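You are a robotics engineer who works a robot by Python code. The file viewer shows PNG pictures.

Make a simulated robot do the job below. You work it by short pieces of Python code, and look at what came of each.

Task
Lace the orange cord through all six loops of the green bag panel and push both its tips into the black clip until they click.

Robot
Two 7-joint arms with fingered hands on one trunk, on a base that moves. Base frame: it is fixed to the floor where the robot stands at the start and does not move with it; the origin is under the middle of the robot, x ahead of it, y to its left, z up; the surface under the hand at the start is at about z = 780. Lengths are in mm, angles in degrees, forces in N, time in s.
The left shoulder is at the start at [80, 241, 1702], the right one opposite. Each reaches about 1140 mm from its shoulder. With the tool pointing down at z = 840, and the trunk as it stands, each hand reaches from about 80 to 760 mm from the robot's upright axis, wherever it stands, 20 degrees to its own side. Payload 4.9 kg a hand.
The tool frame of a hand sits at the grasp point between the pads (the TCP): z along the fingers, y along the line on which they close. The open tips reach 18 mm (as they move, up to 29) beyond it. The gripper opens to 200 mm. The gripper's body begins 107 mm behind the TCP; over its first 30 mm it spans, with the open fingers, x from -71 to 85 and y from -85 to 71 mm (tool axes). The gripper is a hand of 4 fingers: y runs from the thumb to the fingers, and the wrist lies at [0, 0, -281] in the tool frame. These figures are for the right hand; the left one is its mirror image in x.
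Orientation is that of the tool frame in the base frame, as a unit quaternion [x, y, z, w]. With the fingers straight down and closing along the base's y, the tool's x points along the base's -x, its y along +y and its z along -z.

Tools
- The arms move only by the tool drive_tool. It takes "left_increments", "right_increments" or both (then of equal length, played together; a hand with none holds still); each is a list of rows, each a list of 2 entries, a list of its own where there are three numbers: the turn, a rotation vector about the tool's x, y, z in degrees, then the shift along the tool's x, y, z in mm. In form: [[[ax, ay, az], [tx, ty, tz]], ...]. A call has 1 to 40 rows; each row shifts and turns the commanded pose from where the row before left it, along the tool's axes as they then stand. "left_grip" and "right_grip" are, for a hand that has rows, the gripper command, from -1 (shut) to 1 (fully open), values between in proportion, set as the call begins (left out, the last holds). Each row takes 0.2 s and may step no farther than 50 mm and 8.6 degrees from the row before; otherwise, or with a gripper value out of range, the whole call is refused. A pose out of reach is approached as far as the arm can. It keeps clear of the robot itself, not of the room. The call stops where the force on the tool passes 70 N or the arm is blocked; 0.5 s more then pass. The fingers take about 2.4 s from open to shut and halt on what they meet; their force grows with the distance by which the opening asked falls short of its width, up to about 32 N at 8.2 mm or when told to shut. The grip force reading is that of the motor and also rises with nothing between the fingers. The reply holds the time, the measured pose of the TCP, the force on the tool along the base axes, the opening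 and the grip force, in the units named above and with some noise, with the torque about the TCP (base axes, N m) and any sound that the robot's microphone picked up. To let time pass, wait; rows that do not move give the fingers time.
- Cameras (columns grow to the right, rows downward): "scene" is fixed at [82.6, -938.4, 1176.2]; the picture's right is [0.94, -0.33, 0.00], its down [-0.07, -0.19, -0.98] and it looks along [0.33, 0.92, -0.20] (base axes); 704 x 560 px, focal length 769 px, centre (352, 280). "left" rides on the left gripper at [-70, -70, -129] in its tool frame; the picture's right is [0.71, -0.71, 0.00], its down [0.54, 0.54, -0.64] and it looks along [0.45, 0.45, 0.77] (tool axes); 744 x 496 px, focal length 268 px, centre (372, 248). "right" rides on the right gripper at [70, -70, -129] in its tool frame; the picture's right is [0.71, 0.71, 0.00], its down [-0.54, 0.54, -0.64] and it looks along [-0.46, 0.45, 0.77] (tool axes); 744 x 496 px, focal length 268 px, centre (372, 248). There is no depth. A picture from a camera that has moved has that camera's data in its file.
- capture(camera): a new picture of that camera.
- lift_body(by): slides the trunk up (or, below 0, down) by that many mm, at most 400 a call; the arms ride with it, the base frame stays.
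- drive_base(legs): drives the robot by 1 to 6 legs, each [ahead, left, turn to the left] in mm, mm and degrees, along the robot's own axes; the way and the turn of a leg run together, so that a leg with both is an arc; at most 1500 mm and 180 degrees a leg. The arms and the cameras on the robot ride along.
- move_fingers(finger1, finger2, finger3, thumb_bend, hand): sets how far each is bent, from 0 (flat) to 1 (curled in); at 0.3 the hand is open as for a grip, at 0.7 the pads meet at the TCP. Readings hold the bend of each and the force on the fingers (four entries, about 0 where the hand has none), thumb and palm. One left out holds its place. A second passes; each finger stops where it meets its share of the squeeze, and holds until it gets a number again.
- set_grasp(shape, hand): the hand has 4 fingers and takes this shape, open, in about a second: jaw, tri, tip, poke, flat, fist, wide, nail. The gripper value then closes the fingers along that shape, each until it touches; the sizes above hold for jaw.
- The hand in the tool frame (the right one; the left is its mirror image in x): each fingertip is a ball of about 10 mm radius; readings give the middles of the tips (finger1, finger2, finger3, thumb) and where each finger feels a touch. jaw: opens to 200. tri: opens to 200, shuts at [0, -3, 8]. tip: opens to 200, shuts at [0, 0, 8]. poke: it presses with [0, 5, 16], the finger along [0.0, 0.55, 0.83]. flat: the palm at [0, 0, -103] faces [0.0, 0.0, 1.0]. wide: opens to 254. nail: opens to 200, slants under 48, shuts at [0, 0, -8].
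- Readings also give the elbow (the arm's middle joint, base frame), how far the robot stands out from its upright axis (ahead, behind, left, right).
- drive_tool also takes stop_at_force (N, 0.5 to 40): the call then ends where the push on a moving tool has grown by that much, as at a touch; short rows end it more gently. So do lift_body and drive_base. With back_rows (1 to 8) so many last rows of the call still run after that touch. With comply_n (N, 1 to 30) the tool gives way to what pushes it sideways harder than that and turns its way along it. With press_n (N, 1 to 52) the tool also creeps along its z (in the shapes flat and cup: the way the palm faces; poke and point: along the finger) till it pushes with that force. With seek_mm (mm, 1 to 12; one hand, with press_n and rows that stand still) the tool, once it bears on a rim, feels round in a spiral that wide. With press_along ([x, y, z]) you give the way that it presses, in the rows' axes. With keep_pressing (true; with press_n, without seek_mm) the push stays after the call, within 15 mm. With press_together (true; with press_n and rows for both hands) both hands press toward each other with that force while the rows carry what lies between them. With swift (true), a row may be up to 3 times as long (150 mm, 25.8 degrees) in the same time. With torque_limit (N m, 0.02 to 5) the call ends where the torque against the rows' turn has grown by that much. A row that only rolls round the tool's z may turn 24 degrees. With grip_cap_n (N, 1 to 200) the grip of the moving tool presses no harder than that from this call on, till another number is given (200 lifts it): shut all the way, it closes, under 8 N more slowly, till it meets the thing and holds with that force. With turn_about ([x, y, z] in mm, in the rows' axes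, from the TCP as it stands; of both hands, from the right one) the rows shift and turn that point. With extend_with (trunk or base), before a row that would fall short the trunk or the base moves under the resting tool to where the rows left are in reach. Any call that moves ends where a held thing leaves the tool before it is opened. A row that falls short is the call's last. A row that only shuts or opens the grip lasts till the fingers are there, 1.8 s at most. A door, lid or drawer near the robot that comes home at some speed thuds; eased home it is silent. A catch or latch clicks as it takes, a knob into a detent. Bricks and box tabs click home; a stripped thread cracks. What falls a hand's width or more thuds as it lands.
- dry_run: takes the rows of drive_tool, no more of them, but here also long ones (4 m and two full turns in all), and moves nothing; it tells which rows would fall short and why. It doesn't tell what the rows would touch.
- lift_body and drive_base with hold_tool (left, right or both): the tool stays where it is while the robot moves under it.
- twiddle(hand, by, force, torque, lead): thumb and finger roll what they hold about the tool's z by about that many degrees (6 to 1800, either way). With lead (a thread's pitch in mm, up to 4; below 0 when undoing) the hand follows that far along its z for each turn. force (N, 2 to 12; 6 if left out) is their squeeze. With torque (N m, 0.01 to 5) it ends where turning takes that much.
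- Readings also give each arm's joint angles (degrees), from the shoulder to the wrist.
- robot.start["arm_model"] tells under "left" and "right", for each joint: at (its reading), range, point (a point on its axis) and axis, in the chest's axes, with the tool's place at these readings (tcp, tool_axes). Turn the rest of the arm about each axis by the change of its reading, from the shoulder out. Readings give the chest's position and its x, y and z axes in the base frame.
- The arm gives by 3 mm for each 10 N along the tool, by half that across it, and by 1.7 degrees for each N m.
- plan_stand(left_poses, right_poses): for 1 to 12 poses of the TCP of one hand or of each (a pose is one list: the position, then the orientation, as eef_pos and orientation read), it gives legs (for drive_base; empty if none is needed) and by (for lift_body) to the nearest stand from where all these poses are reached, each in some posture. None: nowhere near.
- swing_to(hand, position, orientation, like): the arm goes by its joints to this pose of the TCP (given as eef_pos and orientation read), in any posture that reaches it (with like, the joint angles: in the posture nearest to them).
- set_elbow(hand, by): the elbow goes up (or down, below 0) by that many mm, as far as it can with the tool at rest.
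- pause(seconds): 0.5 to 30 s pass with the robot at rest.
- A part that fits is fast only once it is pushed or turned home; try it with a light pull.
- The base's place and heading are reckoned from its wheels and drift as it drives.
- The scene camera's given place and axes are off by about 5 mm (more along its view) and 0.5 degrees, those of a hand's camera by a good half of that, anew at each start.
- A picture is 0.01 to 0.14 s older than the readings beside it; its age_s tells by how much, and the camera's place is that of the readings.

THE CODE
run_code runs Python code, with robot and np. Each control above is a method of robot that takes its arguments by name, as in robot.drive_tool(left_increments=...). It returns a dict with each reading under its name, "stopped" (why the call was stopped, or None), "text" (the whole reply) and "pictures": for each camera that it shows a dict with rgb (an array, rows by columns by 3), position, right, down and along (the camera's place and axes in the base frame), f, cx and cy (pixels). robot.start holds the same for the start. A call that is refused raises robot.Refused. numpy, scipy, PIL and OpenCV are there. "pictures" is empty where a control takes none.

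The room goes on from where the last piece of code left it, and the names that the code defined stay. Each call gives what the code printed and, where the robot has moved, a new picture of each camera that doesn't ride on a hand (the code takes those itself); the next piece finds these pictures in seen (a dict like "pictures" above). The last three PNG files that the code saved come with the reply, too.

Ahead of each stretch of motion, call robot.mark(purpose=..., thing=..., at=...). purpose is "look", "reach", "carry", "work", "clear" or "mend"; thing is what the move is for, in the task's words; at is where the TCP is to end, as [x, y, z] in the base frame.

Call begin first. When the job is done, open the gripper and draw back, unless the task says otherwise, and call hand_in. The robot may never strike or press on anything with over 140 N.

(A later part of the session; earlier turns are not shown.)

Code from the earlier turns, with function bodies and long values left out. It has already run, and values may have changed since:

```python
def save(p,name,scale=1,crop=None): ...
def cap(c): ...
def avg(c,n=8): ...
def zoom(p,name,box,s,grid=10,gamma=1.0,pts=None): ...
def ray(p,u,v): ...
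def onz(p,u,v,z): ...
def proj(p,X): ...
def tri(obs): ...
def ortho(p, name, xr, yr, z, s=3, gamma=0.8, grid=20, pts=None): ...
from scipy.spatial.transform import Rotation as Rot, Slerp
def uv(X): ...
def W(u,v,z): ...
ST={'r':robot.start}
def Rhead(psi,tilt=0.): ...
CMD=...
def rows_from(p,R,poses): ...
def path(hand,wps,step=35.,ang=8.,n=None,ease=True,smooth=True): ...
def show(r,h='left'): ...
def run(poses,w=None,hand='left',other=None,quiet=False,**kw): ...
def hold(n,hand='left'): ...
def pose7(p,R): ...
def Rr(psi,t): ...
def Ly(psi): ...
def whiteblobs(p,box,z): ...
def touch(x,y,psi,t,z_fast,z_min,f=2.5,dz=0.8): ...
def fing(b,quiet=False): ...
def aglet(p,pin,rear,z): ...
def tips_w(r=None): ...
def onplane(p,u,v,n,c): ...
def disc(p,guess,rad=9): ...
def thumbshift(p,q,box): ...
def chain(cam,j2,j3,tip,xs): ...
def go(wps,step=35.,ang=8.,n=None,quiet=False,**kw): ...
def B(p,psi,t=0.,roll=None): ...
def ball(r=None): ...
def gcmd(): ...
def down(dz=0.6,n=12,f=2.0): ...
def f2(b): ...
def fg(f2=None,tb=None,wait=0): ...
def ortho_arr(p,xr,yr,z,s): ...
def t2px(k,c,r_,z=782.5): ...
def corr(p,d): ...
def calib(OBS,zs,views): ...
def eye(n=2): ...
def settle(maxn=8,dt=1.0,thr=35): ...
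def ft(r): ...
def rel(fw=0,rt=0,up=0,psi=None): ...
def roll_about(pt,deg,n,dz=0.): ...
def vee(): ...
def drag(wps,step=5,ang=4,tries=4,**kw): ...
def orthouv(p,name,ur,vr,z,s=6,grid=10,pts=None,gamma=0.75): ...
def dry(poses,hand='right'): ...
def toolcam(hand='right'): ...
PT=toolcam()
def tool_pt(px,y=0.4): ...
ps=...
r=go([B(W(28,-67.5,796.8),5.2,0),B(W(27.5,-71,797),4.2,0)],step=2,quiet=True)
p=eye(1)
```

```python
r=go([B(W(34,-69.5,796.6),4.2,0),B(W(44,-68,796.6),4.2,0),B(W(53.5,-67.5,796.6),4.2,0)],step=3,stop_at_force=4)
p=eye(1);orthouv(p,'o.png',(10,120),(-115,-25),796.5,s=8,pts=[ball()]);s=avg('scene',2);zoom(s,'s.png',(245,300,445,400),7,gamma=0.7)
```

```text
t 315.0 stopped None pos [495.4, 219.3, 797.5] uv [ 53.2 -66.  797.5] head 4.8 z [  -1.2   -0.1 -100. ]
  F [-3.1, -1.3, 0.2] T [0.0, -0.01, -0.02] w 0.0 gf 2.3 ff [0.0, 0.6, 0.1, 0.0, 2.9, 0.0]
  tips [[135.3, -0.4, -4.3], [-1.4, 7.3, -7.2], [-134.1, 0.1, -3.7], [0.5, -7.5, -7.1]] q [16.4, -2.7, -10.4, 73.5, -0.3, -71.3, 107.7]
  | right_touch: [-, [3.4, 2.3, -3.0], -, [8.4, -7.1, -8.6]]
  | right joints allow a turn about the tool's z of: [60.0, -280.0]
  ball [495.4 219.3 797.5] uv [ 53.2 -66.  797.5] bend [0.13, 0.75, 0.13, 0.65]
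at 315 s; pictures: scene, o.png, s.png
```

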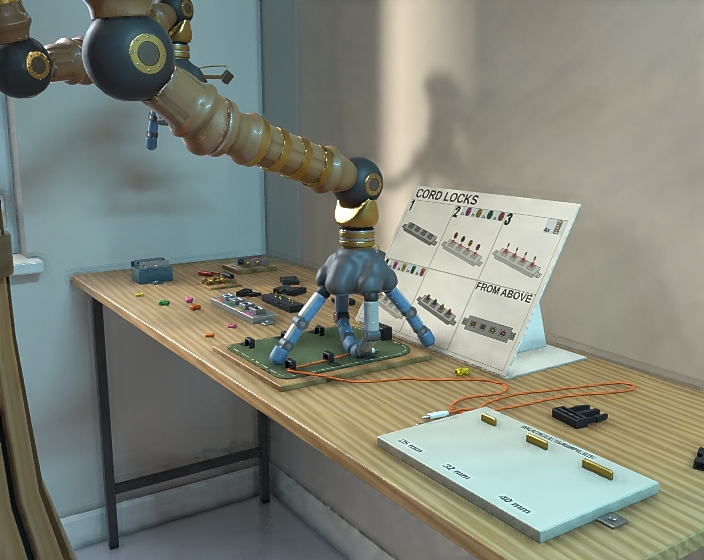

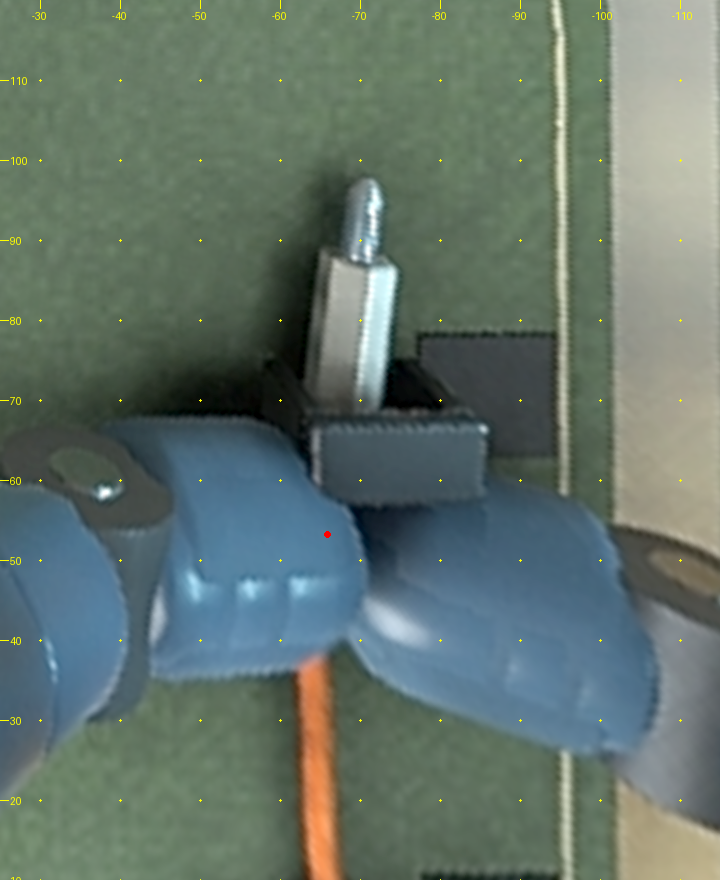

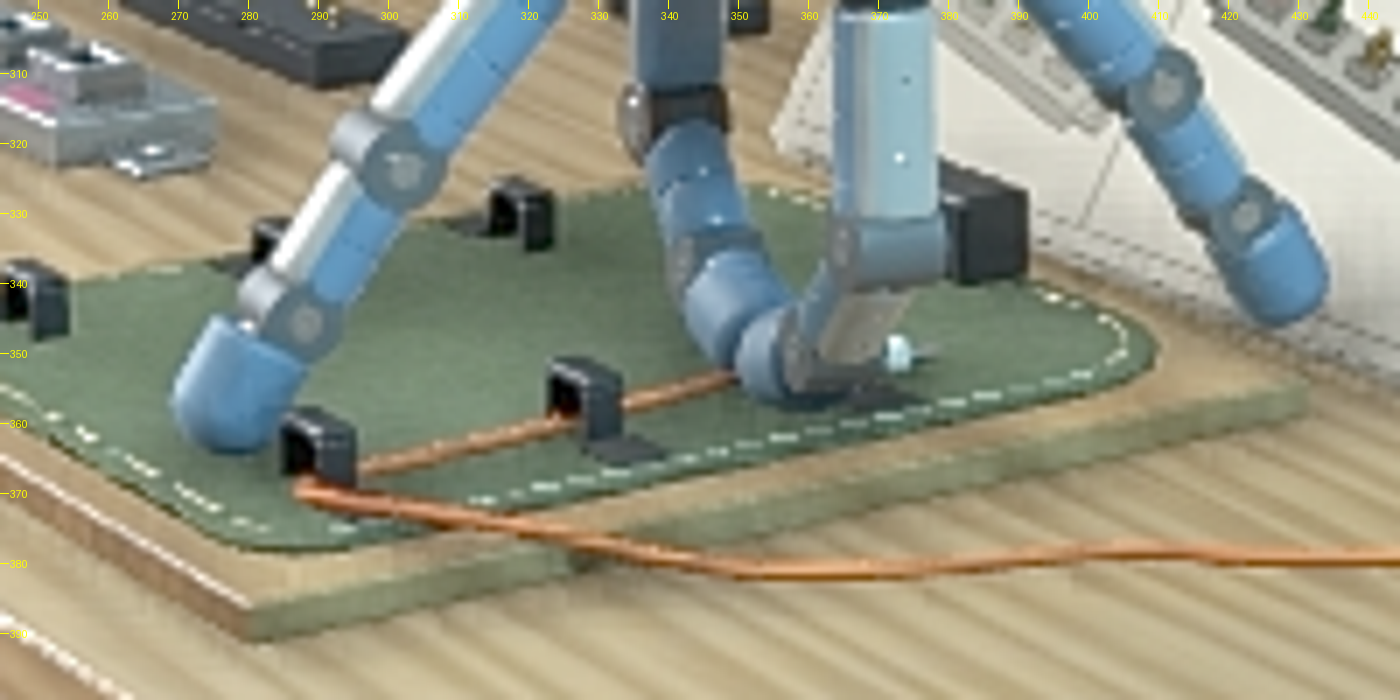

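```python
ps=[B(W(u,v,z),4.2,0) for u,v,z in [(52,-67,796.4),(51,-67,796),(47,-66.5,795.5),(43,-66,795),(40.5,-65.5,794.6),(40.5,-65.5,794.6)]]
r=run(ps,hand='right',w=12)
p=eye(1);orthouv(p,'o0.png',(10,120),(-115,-25),795,s=7,pts=[ball()])
```

```text
t 316.4 stopped None pos [486.5, 217.7, 793.6] uv [ 44.2 -65.3 793.6] head 4.7 z [  -0.8   -0.2 -100. ]
  F [0.5, 0.9, 0.6] T [0.01, -0.03, -0.03] w 11.4 gf 0.0 ff [0.0, 0.3, 0.1, 0.0, 0.9, 0.0]
  tips [[145.5, -0.3, -12.9], [-0.2, 16.1, -6.9], [-146.0, 0.4, -13.4], [-0.1, -14.9, -7.7]] q [16.3, -4.0, -10.3, 74.4, -0.6, -70.7, 107.7]
  | right_touch: [-, -, -, [0.3, -15.3, 1.8]]
  | right joints allow a turn about the tool's z of: [60.0, -280.0]
at 316 s; pictures: scene, o0.png
```

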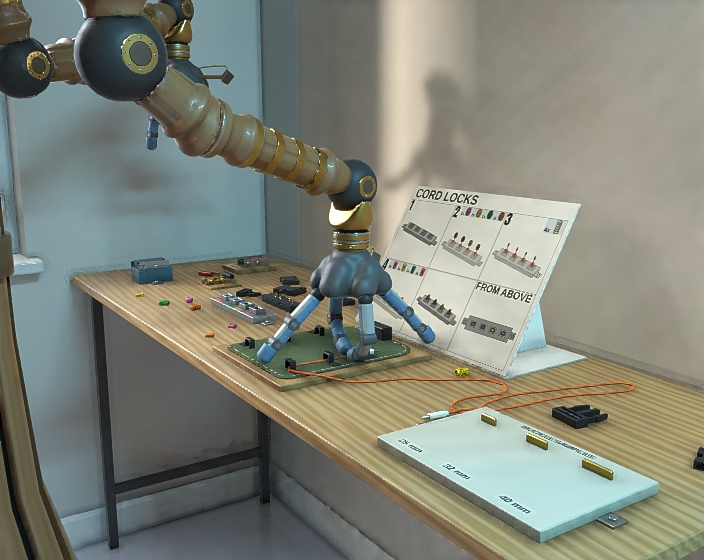

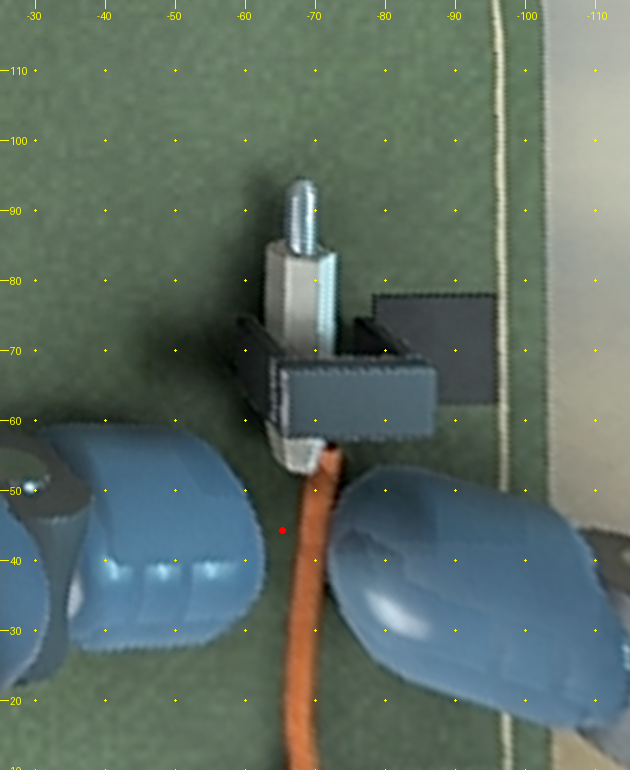

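```python
r=robot.pause(seconds=0.6);ST['r']=r;show(r,'right')
p=eye(2);zoom(p,'z.png',(330,180,430,280),9,gamma=0.7);orthouv(p,'o0.png',(10,120),(-115,-25),795,s=7,pts=[ball()])
```

```text
t 317.2 stopped None pos [486.5, 217.7, 793.6] uv [ 44.2 -65.3 793.6] head 4.7 z [  -0.8   -0.2 -100. ]
  F [0.5, -0.4, 1.3] T [-0.02, 0.01, 0.04] w 12.7 gf 0.2 ff [0.0, 0.3, 0.0, 0.0, 0.3, 0.0]
  tips [[145.5, -0.3, -12.9], [0.3, 14.6, -7.9], [-146.0, 0.4, -13.4], [-0.1, -16.4, -8.6]] q [16.3, -4.0, -10.3, 74.4, -0.6, -70.7, 107.7]
  | right_touch: [-, [-0.5, 15.1, 2.1], -, -]
at 317 s; pictures: scene, z.png, o0.png
```

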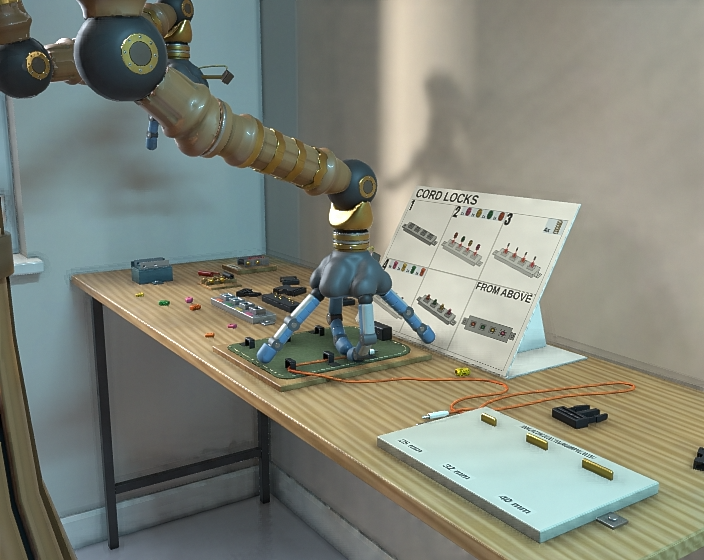

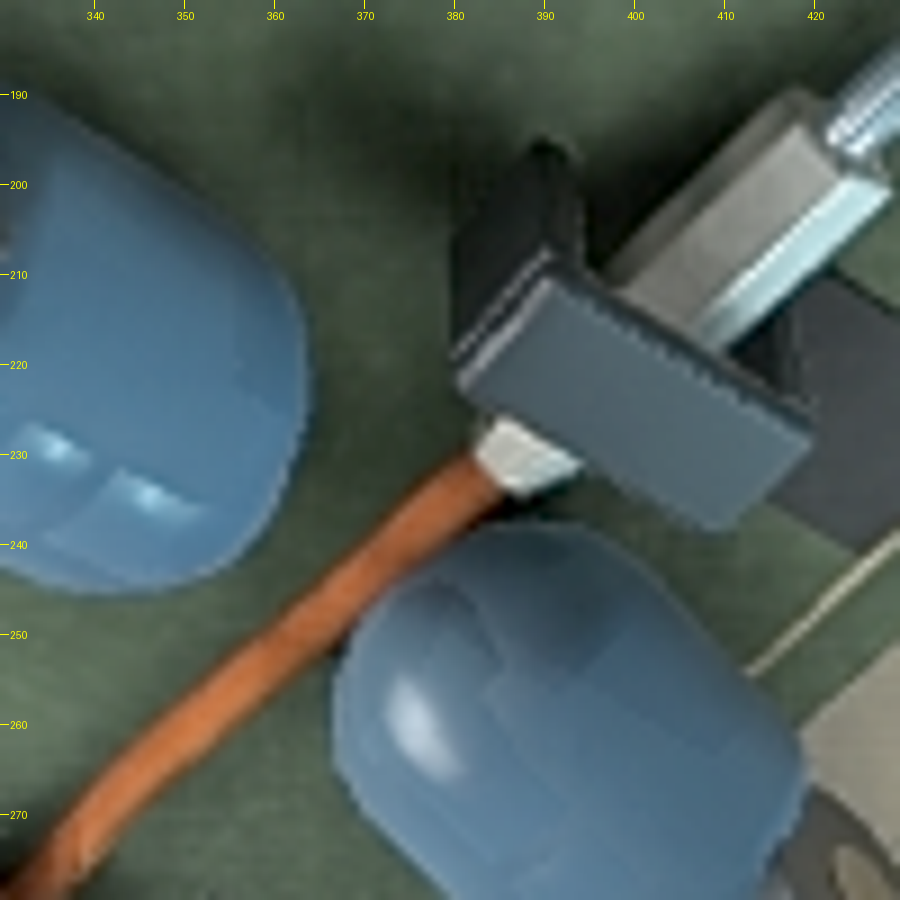

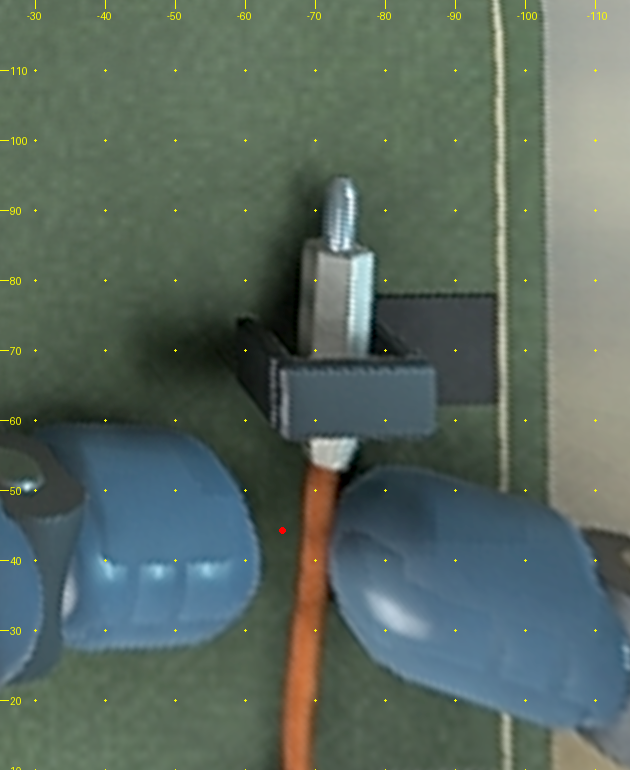

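```python
r=go([B(W(40.5,-69.5,795.3),4.2,0)],step=2,quiet=True)
r=run(hold(4,'right'),hand='right',w=2,grip_cap_n=2.5)
r=go([B(W(53.5,-68.5,796.0),4.2,0)],step=2.5,stop_at_force=5)
p=eye(1);orthouv(p,'o.png',(10,120),(-115,-25),796,s=7,pts=[ball()])
```

```text
ball [487.1 212.7 795.3] uv [ 43.6 -70.3 795.3] bend [0.0, 0.73, 0.0, 0.62]
t 319.7 stopped None pos [487.1, 212.9, 797.9] uv [ 43.6 -70.1 797.9] head 4.2 z [  -0.8   -0.  -100. ]
  F [0.0, -1.7, 6.4] T [-0.01, -0.01, 0.01] w 0.0 gf 2.7 ff [0.0, 6.4, 0.0, 0.0, 0.0, 0.1]
  tips [[134.9, -0.4, -4.9], [-0.3, 5.5, -4.8], [-136.1, 0.4, -4.9], [-0.4, -7.9, -5.3]] q [16.6, -4.2, -9.9, 75.1, -0.7, -71.1, 107.6]
  | right_touch: [-, [1.7, 0.3, 3.2], -, -]
  | right joints allow a turn about the tool's z of: [60.0, -280.0]
t 321.8 stopped stopped in row 7 (right hand): the force on the tool changed by as much as was asked; the commanded pose now lies on the row's line, as far along as the tool got pos [496.8, 215.5, 797.4] uv [ 53.7 -70.  797.4] head 4.2 z [  -0.6   -0.2 -100. ]
  F [-2.1, -0.2, 2.6] T [0.01, -0.02, 0.0] w 0.0 gf 2.3 ff [0.1, 3.9, 0.0, 0.1, 3.1, 0.0]
  tips [[133.6, 0.2, -4.9], [-0.3, 5.5, -4.8], [-134.4, -0.2, -3.6], [-0.4, -7.9, -5.3]] q [16.5, -3.0, -10.0, 73.9, -0.4, -71.2, 107.7]
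  | right_touch: [-, [2.3, -0.4, 2.0], -, [4.9, -5.6, -5.8]]
  | right joints allow a turn about the tool's z of: [60.0, -280.0]
  | stopped in row 7 (right hand): the force on the tool changed by as much as was asked; the commanded pose now lies on the row's line, as far along as the tool got
  ball [496.8 215.5 797.4] uv [ 53.7 -70.  797.4] bend [0.13, 0.75, 0.13, 0.66]
at 322 s; pictures: scene, o.png
```

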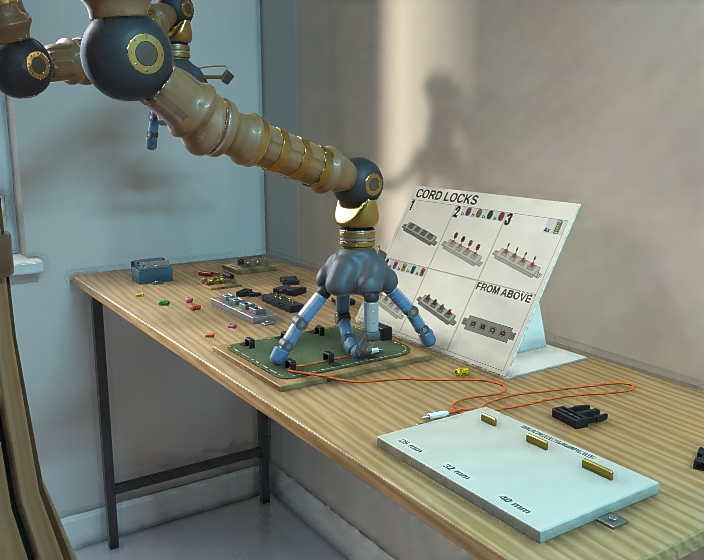

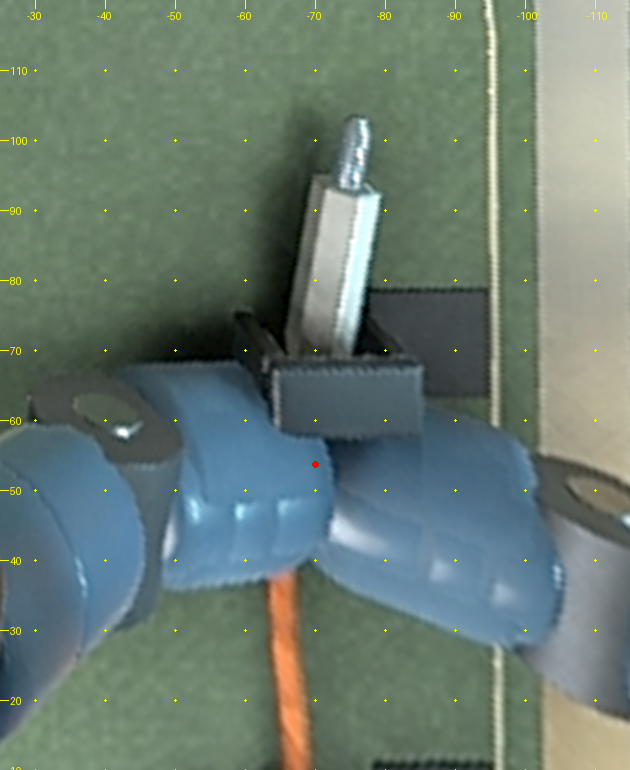

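```python
r=run([B(W(u,-69,z),4.2,0) for u,z in [(52.5,797.6),(52,797.6),(51.5,797.6)]],hand='right',w=15,quiet=True)
r=robot.pause(seconds=0.6);ST['r']=r
p=eye(1);orthouv(p,'o0.png',(10,120),(-115,-25),796,s=6,pts=[ball()])
robot.mark(purpose='reach',thing='tip of the orange cord beyond loop R3',at=W(100,-72,830).tolist())
r=go([B(W(49,-69,812),4.2,0),B(W(45,-66,862),30,0)],step=18,quiet=True)
r=robot.set_grasp(shape='jaw',hand='right');ST['r']=r;ft(r)
r=go([B(W(65,-66,860),85,0),B(W(98,-70,835),149.2,0)],step=15,ang=8.3,w=26,grip_cap_n=200)
p=eye(4);save(p,'r.png',2);zoom(p,'z.png',(260,150,440,300),6,gamma=0.6)
```

```text
ball [488.8 218.3 860. ] uv [ 46.6 -65.3 860. ] bend [0.0, 0.72, 0.0, 0.61]
326.0 None jaw [0.29, 0.31, 0.29, 0.32] [[110.8, 0.1, 7.2], [-0.4, 106.7, 8.9], [-111.2, 0.2, 8.2], [0.2, -107.3, 9.4]] [0.0, 0.1, 0.1, 0.0, 0.1, 0.1] 194.1
t 329.6 stopped None pos [540.5, 228.2, 834.4] uv [ 99.1 -68.4 834.4] head 149.5 z [   0.2    0.1 -100. ]
  F [0.0, 1.0, 0.3] T [0.01, 0.0, 0.02] w 25.0 gf 0.0 ff [0.0, 0.1, 0.0, 0.0, 0.0, 0.0]
  tips [[21.3, 0.1, 8.4], [-0.3, 22.4, 8.7], [-22.2, -1.0, 7.4], [-0.2, -22.2, 9.0]] q [9.7, 0.5, -3.4, 75.5, 0.1, -75.7, -37.6]
  | right joints allow a turn about the tool's z of: [210.0, -130.0]
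  ball [540.5 228.2 834.4] uv [ 99.1 -68.4 834.4] bend [0.65, 0.65, 0.65, 0.65]
at 330 s; pictures: scene, o0.png, r.png, z.png
```

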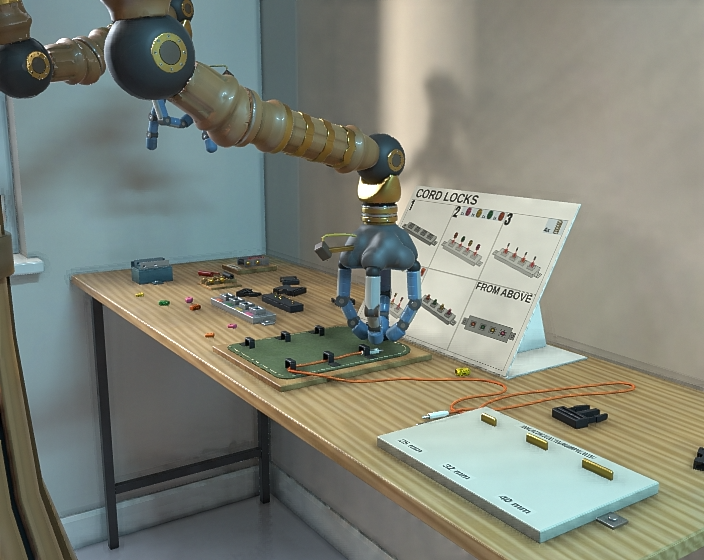

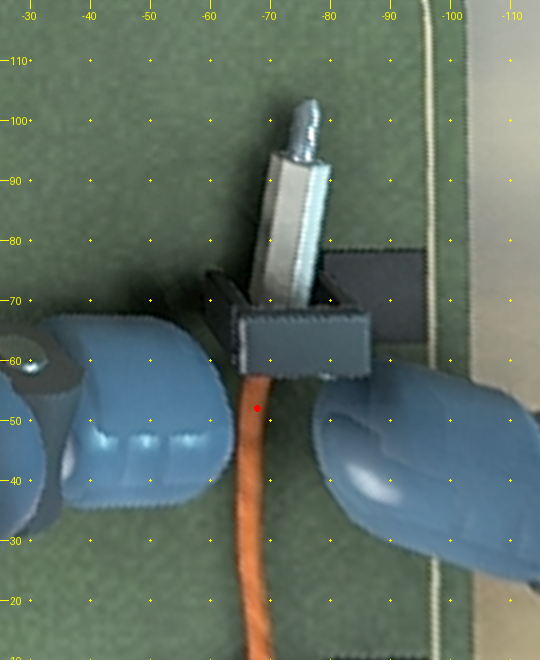

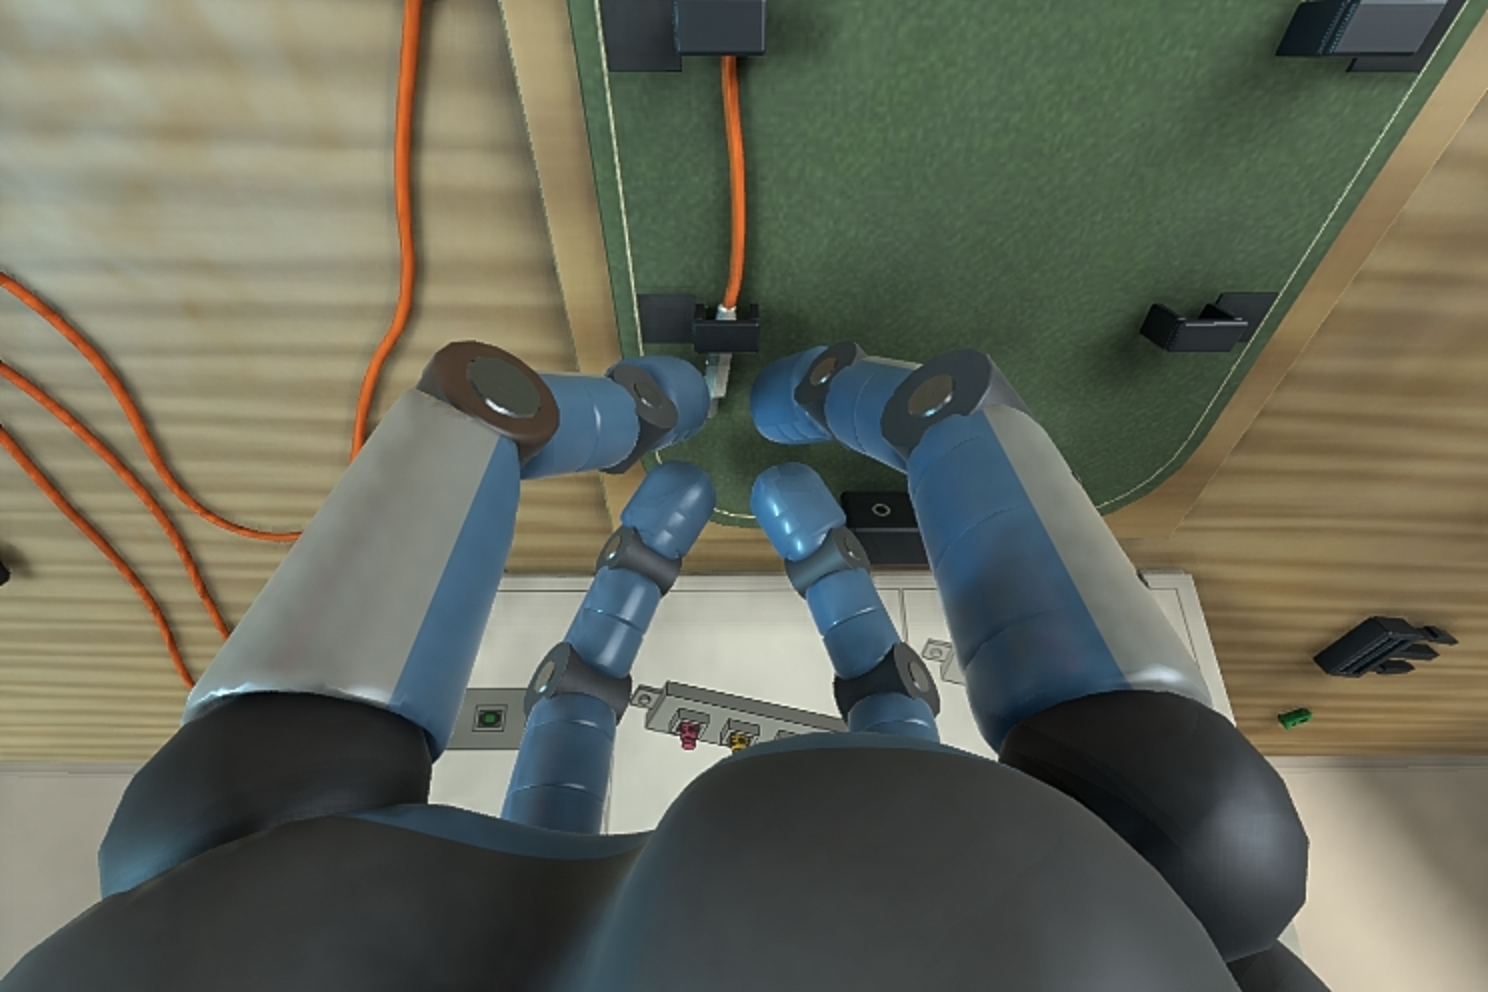

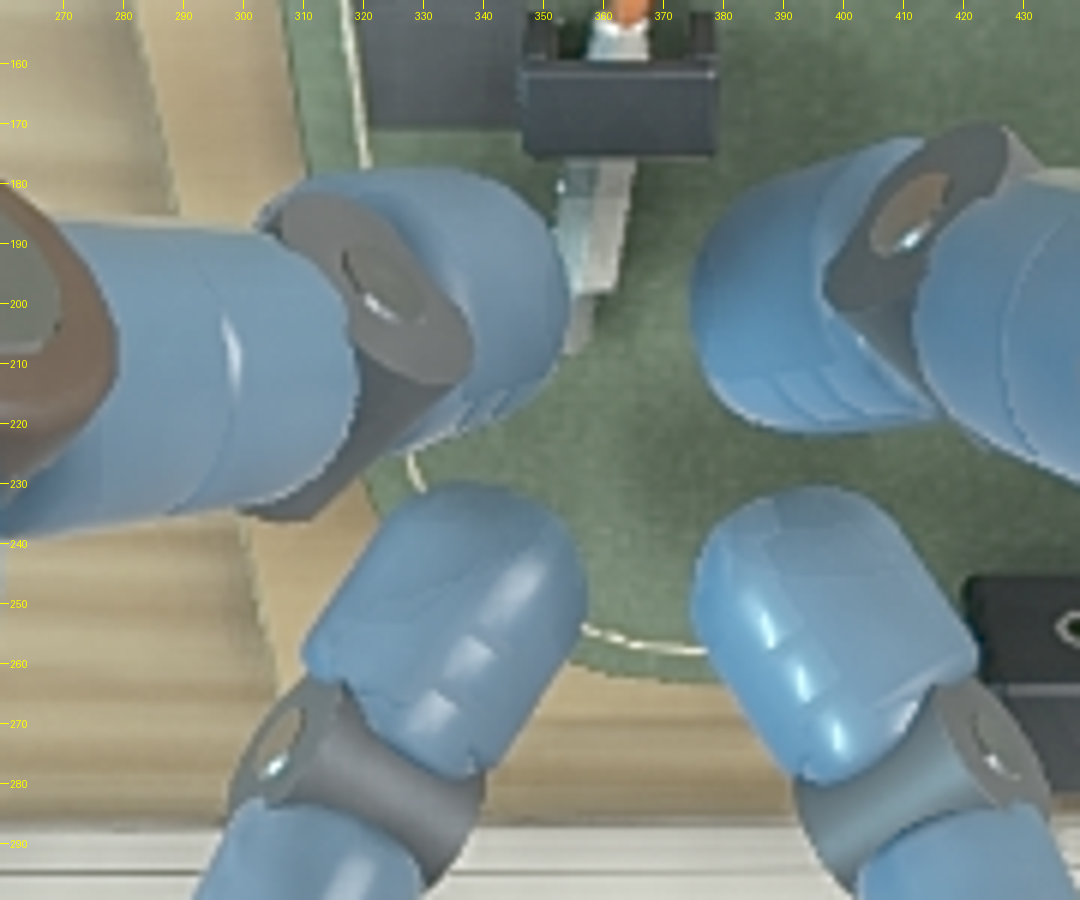

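```python
zoom(p,'z.png',(410,235,470,290),14,gamma=0.5,grid=5)
for zp in (791,792.5):
    f=onz(p,440,245.3,zp);eu=W(1,0,0)-W(0,0,0);eu=np.array([np.cos(np.radians(14.2)),np.sin(np.radians(14.2)),0])
    def onu(p,px,u):
        o,d=ray(p,*px);return o+d*((W(u,0,0)-o)@eu)/(d@eu)
    uf=uv(f)[0];print(zp,'face u',uf,'hole',uv(onu(p,(440.3,254.3),uf)),'top',uv(onu(p,(440,263.3),uf)),'right end',uv(onu(p,(420.7,250),uf)))
print('R3 feet',uv(onz(p,347,151.5,792)),uv(onz(p,378.5,151.5,792)),'card foot',uv(onz(p,370,287,780)))
orthouv(p,'o.png',(40,160),(-120,10),796,s=7,pts=[ball()])
```

```text
791 face u 140.19725256715887 hole [140.2 -12.3 802.1] top [140.2 -14.6 812.3] right end [140.2 -27.  797. ]
792.5 face u 138.9575448834217 hole [139.  -12.8 803.5] top [139.  -15.1 813.6] right end [139.  -27.3 798.4]
R3 feet [ 63.6 -82.4 792. ] [ 63.4 -62.7 792. ] card foot [203.5 -66.9 780. ]
at 330 s; pictures: z.png, o.png
```

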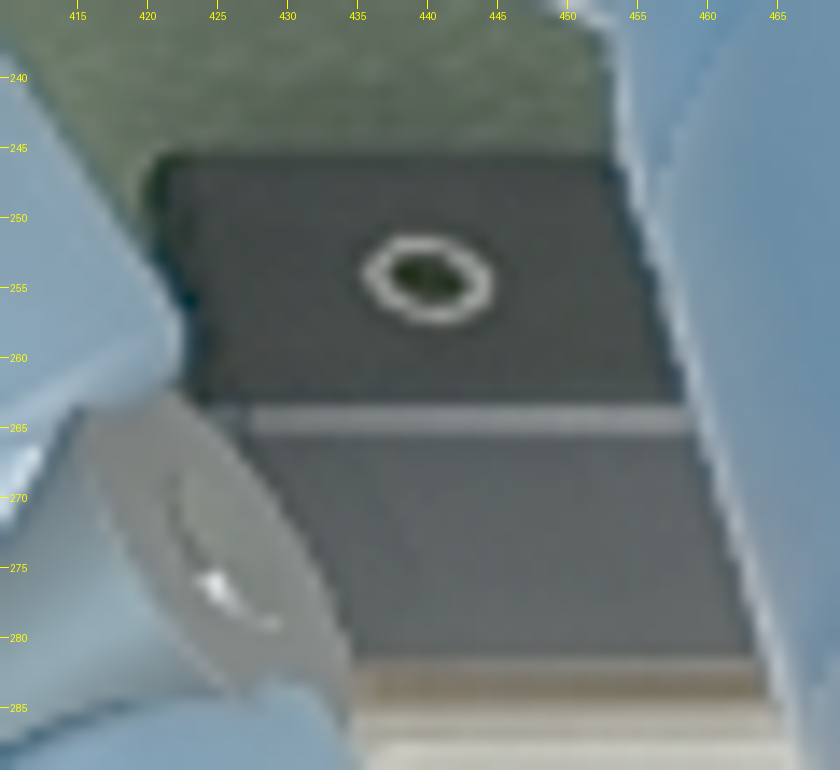

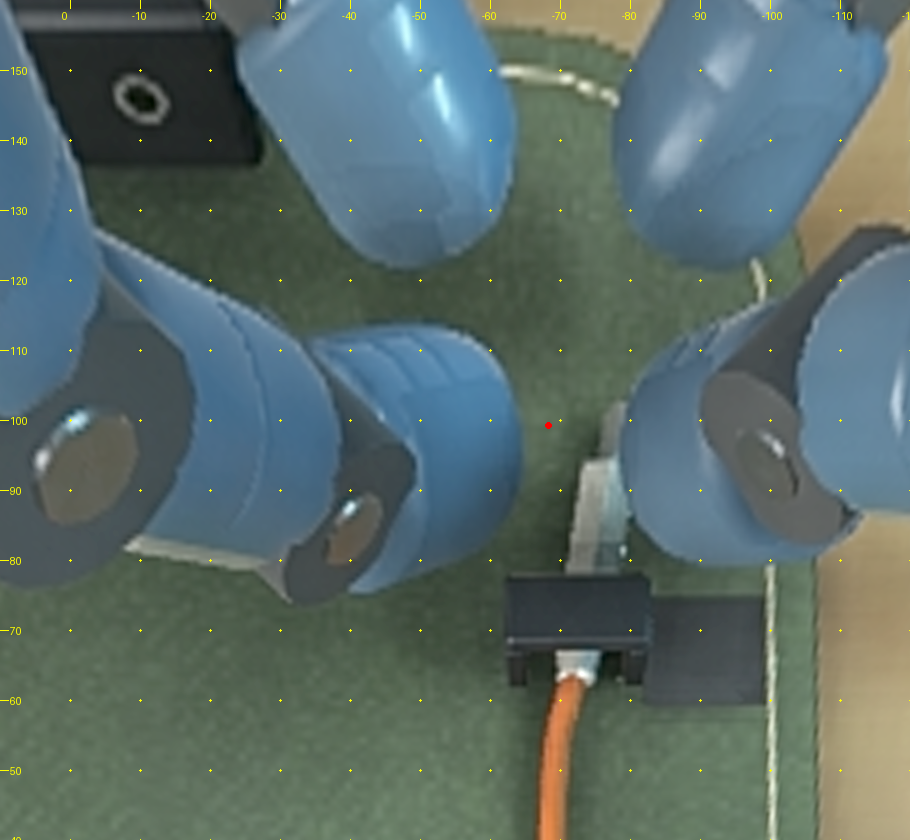

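```python
T=np.array(ST['r']['right_fingertips'],float);print(proj(PT,T), proj(PT,np.array([0,0,8.])),proj(PT,np.array([0,0,16.])))
zoom(p,'z.png',(300,160,440,290),8,gamma=0.7,pts=list(proj(PT,T)))
print(uv(p['position']),ST['r']['right_orientation'],p['right'],p['along'])
```

```text
[[392.6 207.6]
 [390.7 247.9]
 [341.9 248. ]
 [339.6 206.2]] [366.9 228.8] [367.  221.5]
[  1.1 -69.  959.3] [0.263, 0.965, 0.001, 0.001] [-0.3  1.   0. ] [ 0.6  0.2 -0.8]
at 330 s; pictures: z.png
```

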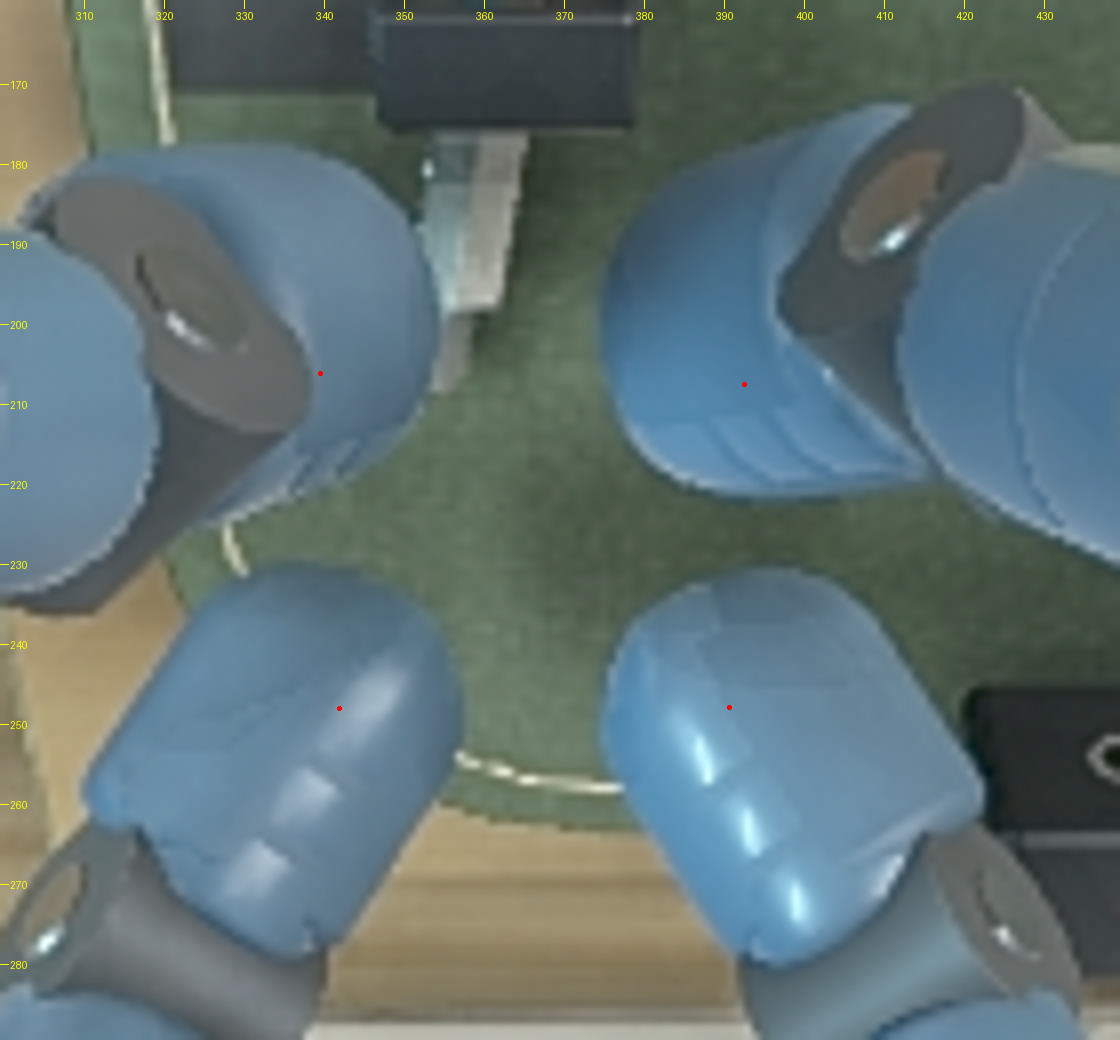

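```python
GP=np.array([0,0,8.])
def JR(yaw,pitch=0.):
    h=np.radians(14.2+yaw);lat=np.array([-np.sin(h),np.cos(h),0])
    return Rot.from_rotvec(lat*np.radians(pitch))*Rhead(14.2+yaw+135,0)   # pitch>0: nose down
def J(u,v,z,yaw=0.,pitch=0.):
    R=JR(yaw,pitch);return (W(u,v,z)-R.apply(GP),R)
EA=np.array([-1,1,0])/np.sqrt(2);EL=np.array([1,1,0])/np.sqrt(2)
print(JR(0).apply(EA),JR(0).apply(EL))
def al(t): t=np.array(t,float);return np.stack([t@EA,t@EL,8-t[...,2]],-1).round(1)   # along, left, up from ball plane
def jpt(px,h):
    o,d=ray(PT,*px);return al(o+d*((8-h)-o[2])/d[2])
def jshow(r):
    print('t',r['time_s'],r['stopped'],'ball',uv(ball()),'F',r['right_force'],'w',r['right_width'],'gf',r['right_grip_force'],'ff',r['right_finger forces'])
    print('  tips LR,LF,RF,RR',al(r['right_fingertips']).tolist())
    if r.get('right_touch'): print('  touch',[None if t is None else al(t).tolist() for t in r['right_touch']])
def jgo(wps,**kw):
    ps=path('right',wps,kw.pop('step',5),kw.pop('ang',5));r=run(ps,hand='right',quiet=True,**kw);jshow(r);return r
r=jgo([J(100,-76.5,816,-7),J(100,-77,808,-7)],step=5,w=20)
p=eye(3);zoom(p,'z.png',(310,160,430,290),8,gamma=0.7)
```

```text
[1.  0.2 0. ] [-0.2  1.   0. ]
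t 331.1 None ball [100.9 -76.4 807.3] F [0.3, -0.7, -0.3] w 18.6 gf 0.0 ff [0.0, 0.0, 0.0, 0.0, 0.0, 0.1]
  tips LR,LF,RF,RR [[-13.5, 14.5, 0.1], [14.1, 14.4, -0.1], [14.3, -14.7, -0.4], [-14.0, -13.4, -1.1]]
at 331 s; pictures: scene, z.png
```

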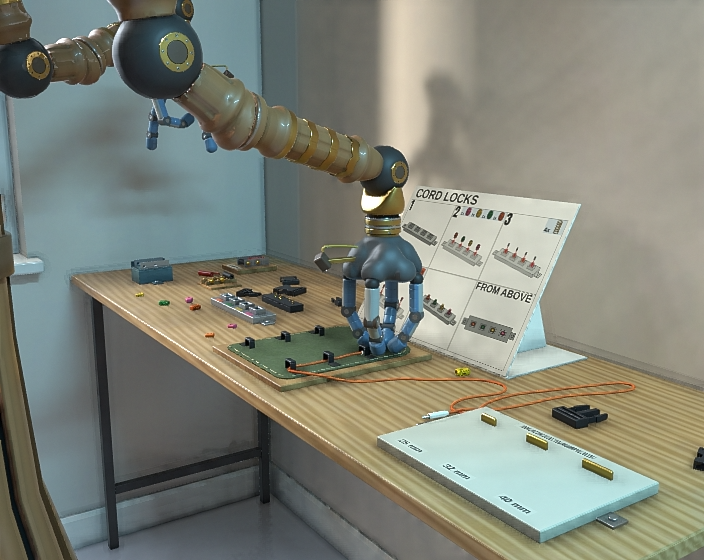

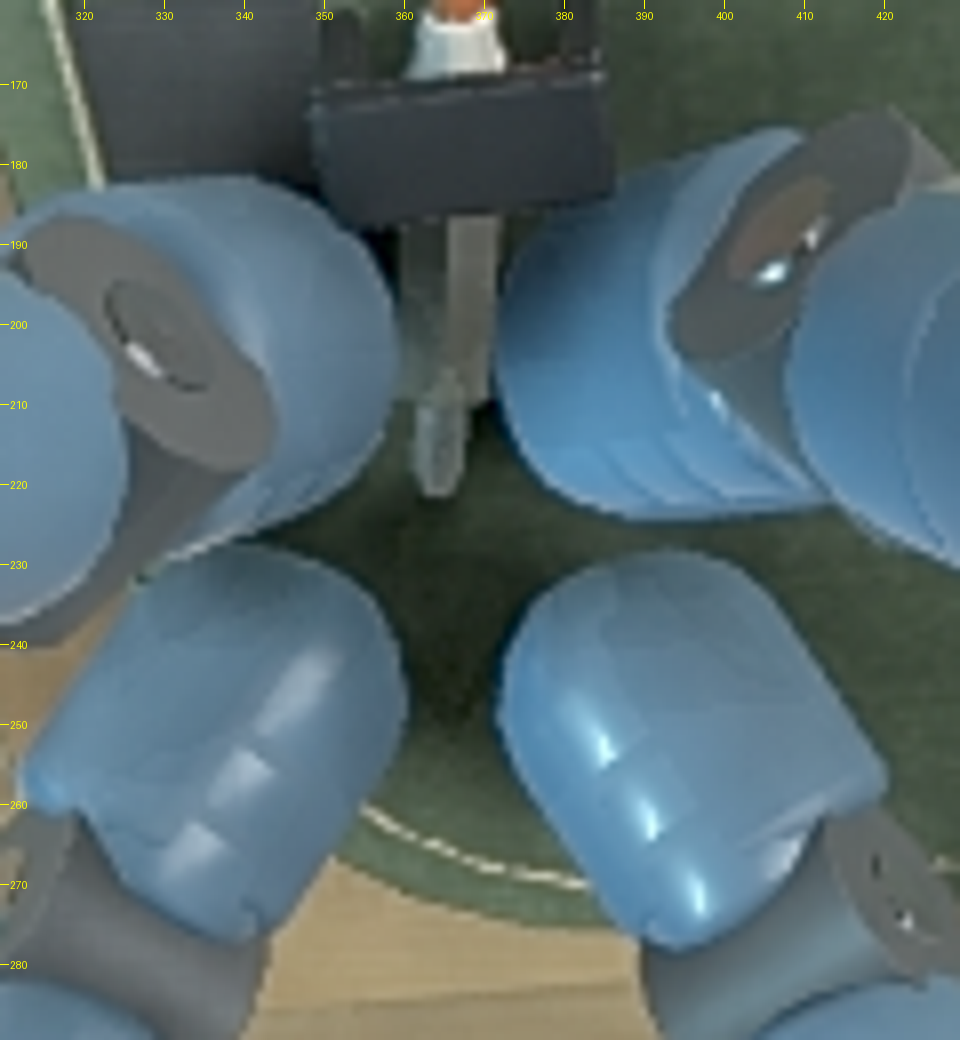

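```python
print(jpt((364.5,208),-11.3),jpt((364,221.5),-11.3),jpt((385.5,183),-1.3),jpt((351,187.5),-1.3))
r=jgo([J(98.7,-77.3,803,-7),J(98.7,-77.3,800.5,-7)],step=1.0,stop_at_force=2)
r=run(hold(6,'right'),hand='right',w=0,grip_cap_n=5,quiet=True);jshow(r)
p=eye(2);zoom(p,'z.png',(310,160,430,290),8,gamma=0.7)
```

```text
[ -8.   -1.5 -11.3] [  2.3  -2.  -11.3] [-30.2  10.4  -1.3] [-27.4  -8.7  -1.3]
t 332.4 stopped in row 4 (right hand): the force on the tool changed by as much as was asked; the commanded pose now lies on the row's line, as far along as the tool got ball [ 98.9 -75.  804.8] F [0.3, 1.1, 0.0] w 19.2 gf 0.1 ff [0.1, 0.0, 0.1, 0.1, 0.1, 0.0]
  tips LR,LF,RF,RR [[-13.5, 14.5, 0.1], [14.1, 14.4, -0.1], [14.3, -14.7, -0.4], [-14.2, -14.4, 0.2]]
t 334.1 None ball [ 98.3 -76.3 805.7] F [-1.8, -1.2, 5.0] w 2.2 gf 5.3 ff [7.9, 0.1, 0.1, 0.0, 8.9, 0.1]
  tips LR,LF,RF,RR [[-7.9, 7.4, -0.4], [8.1, 8.1, -0.2], [6.8, -7.6, -0.7], [-8.6, -8.3, -0.8]]
  touch [[-4.2, 4.4, -2.8], None, None, [-5.1, -5.2, -3.8]]
at 334 s; pictures: scene, z.png
```

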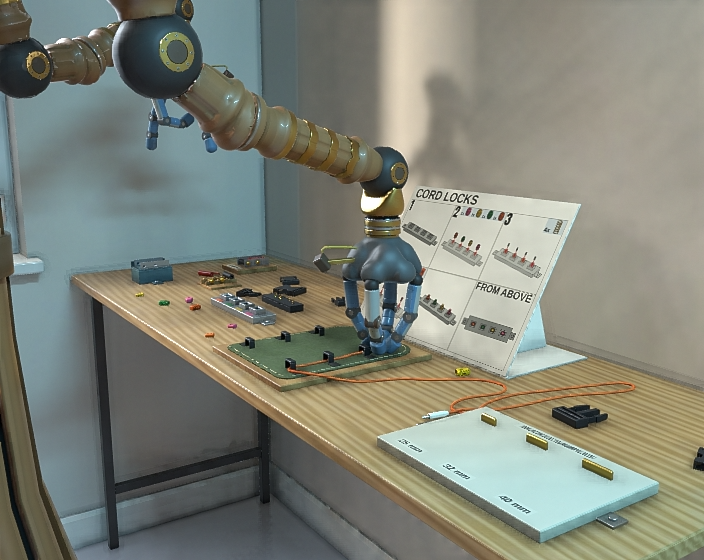

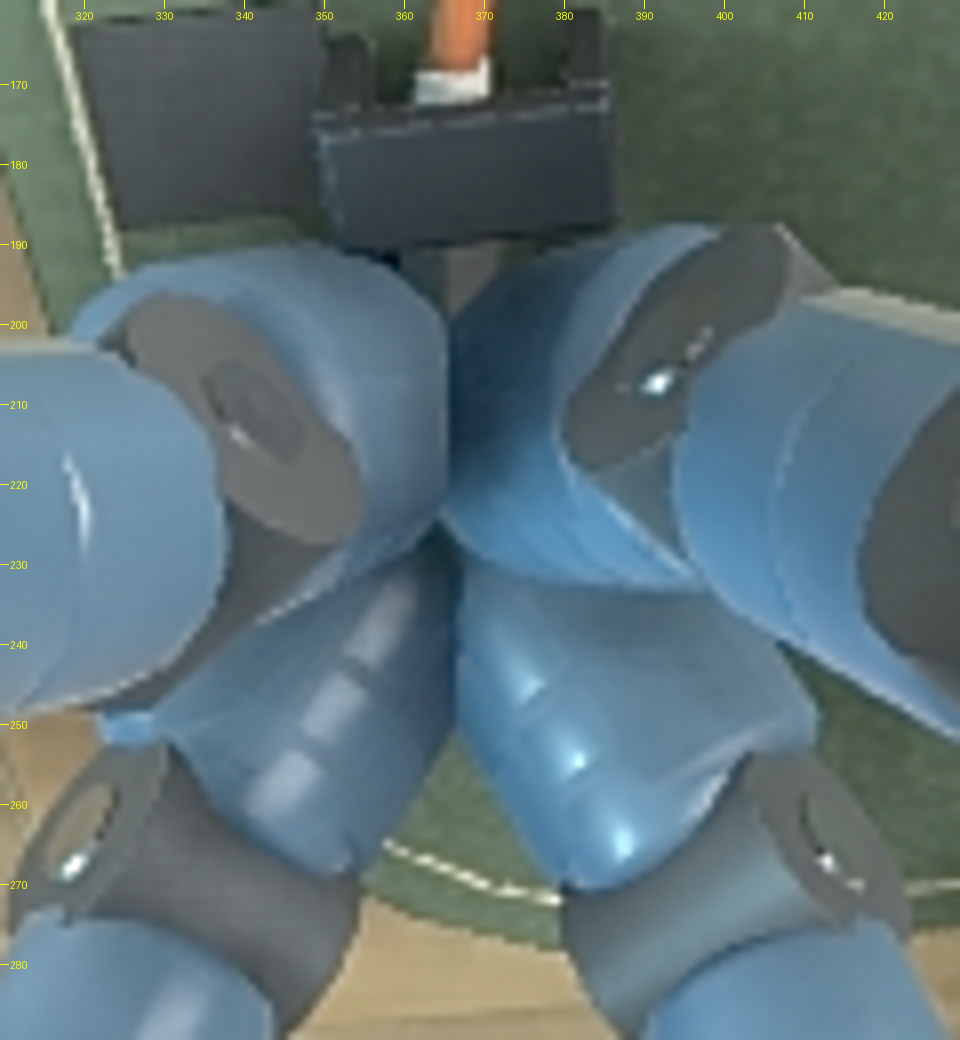

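```python
robot.mark(purpose='work',thing='orange cord through loop R3',at=W(112,-77,814).tolist())
P,R=CMD['right'];d=R.apply(EA)
r=run([(P+[0,0,0.8],R),(P+d*1.5+[0,0,1.2],R),(P+d*4+[0,0,1.2],R),(P+d*7+[0,0,1.2],R),(P+d*10+[0,0,1.2],R),(P+d*12+[0,0,1.2],R)],hand='right',quiet=True);jshow(r)
p=eye(2);zoom(p,'z.png',(310,130,430,260),8,gamma=0.7)
```

```text
t 335.8 None ball [112.2 -78.6 805.9] F [-1.5, -0.2, 3.3] w 0.0 gf 5.2 ff [0.1, 0.1, 0.0, 0.0, 0.0, 0.1]
  tips LR,LF,RF,RR [[-6.6, 5.7, -1.5], [7.4, 8.6, -1.3], [7.6, -6.2, -2.5], [-6.5, -6.8, -1.2]]
at 336 s; pictures: scene, z.png
```

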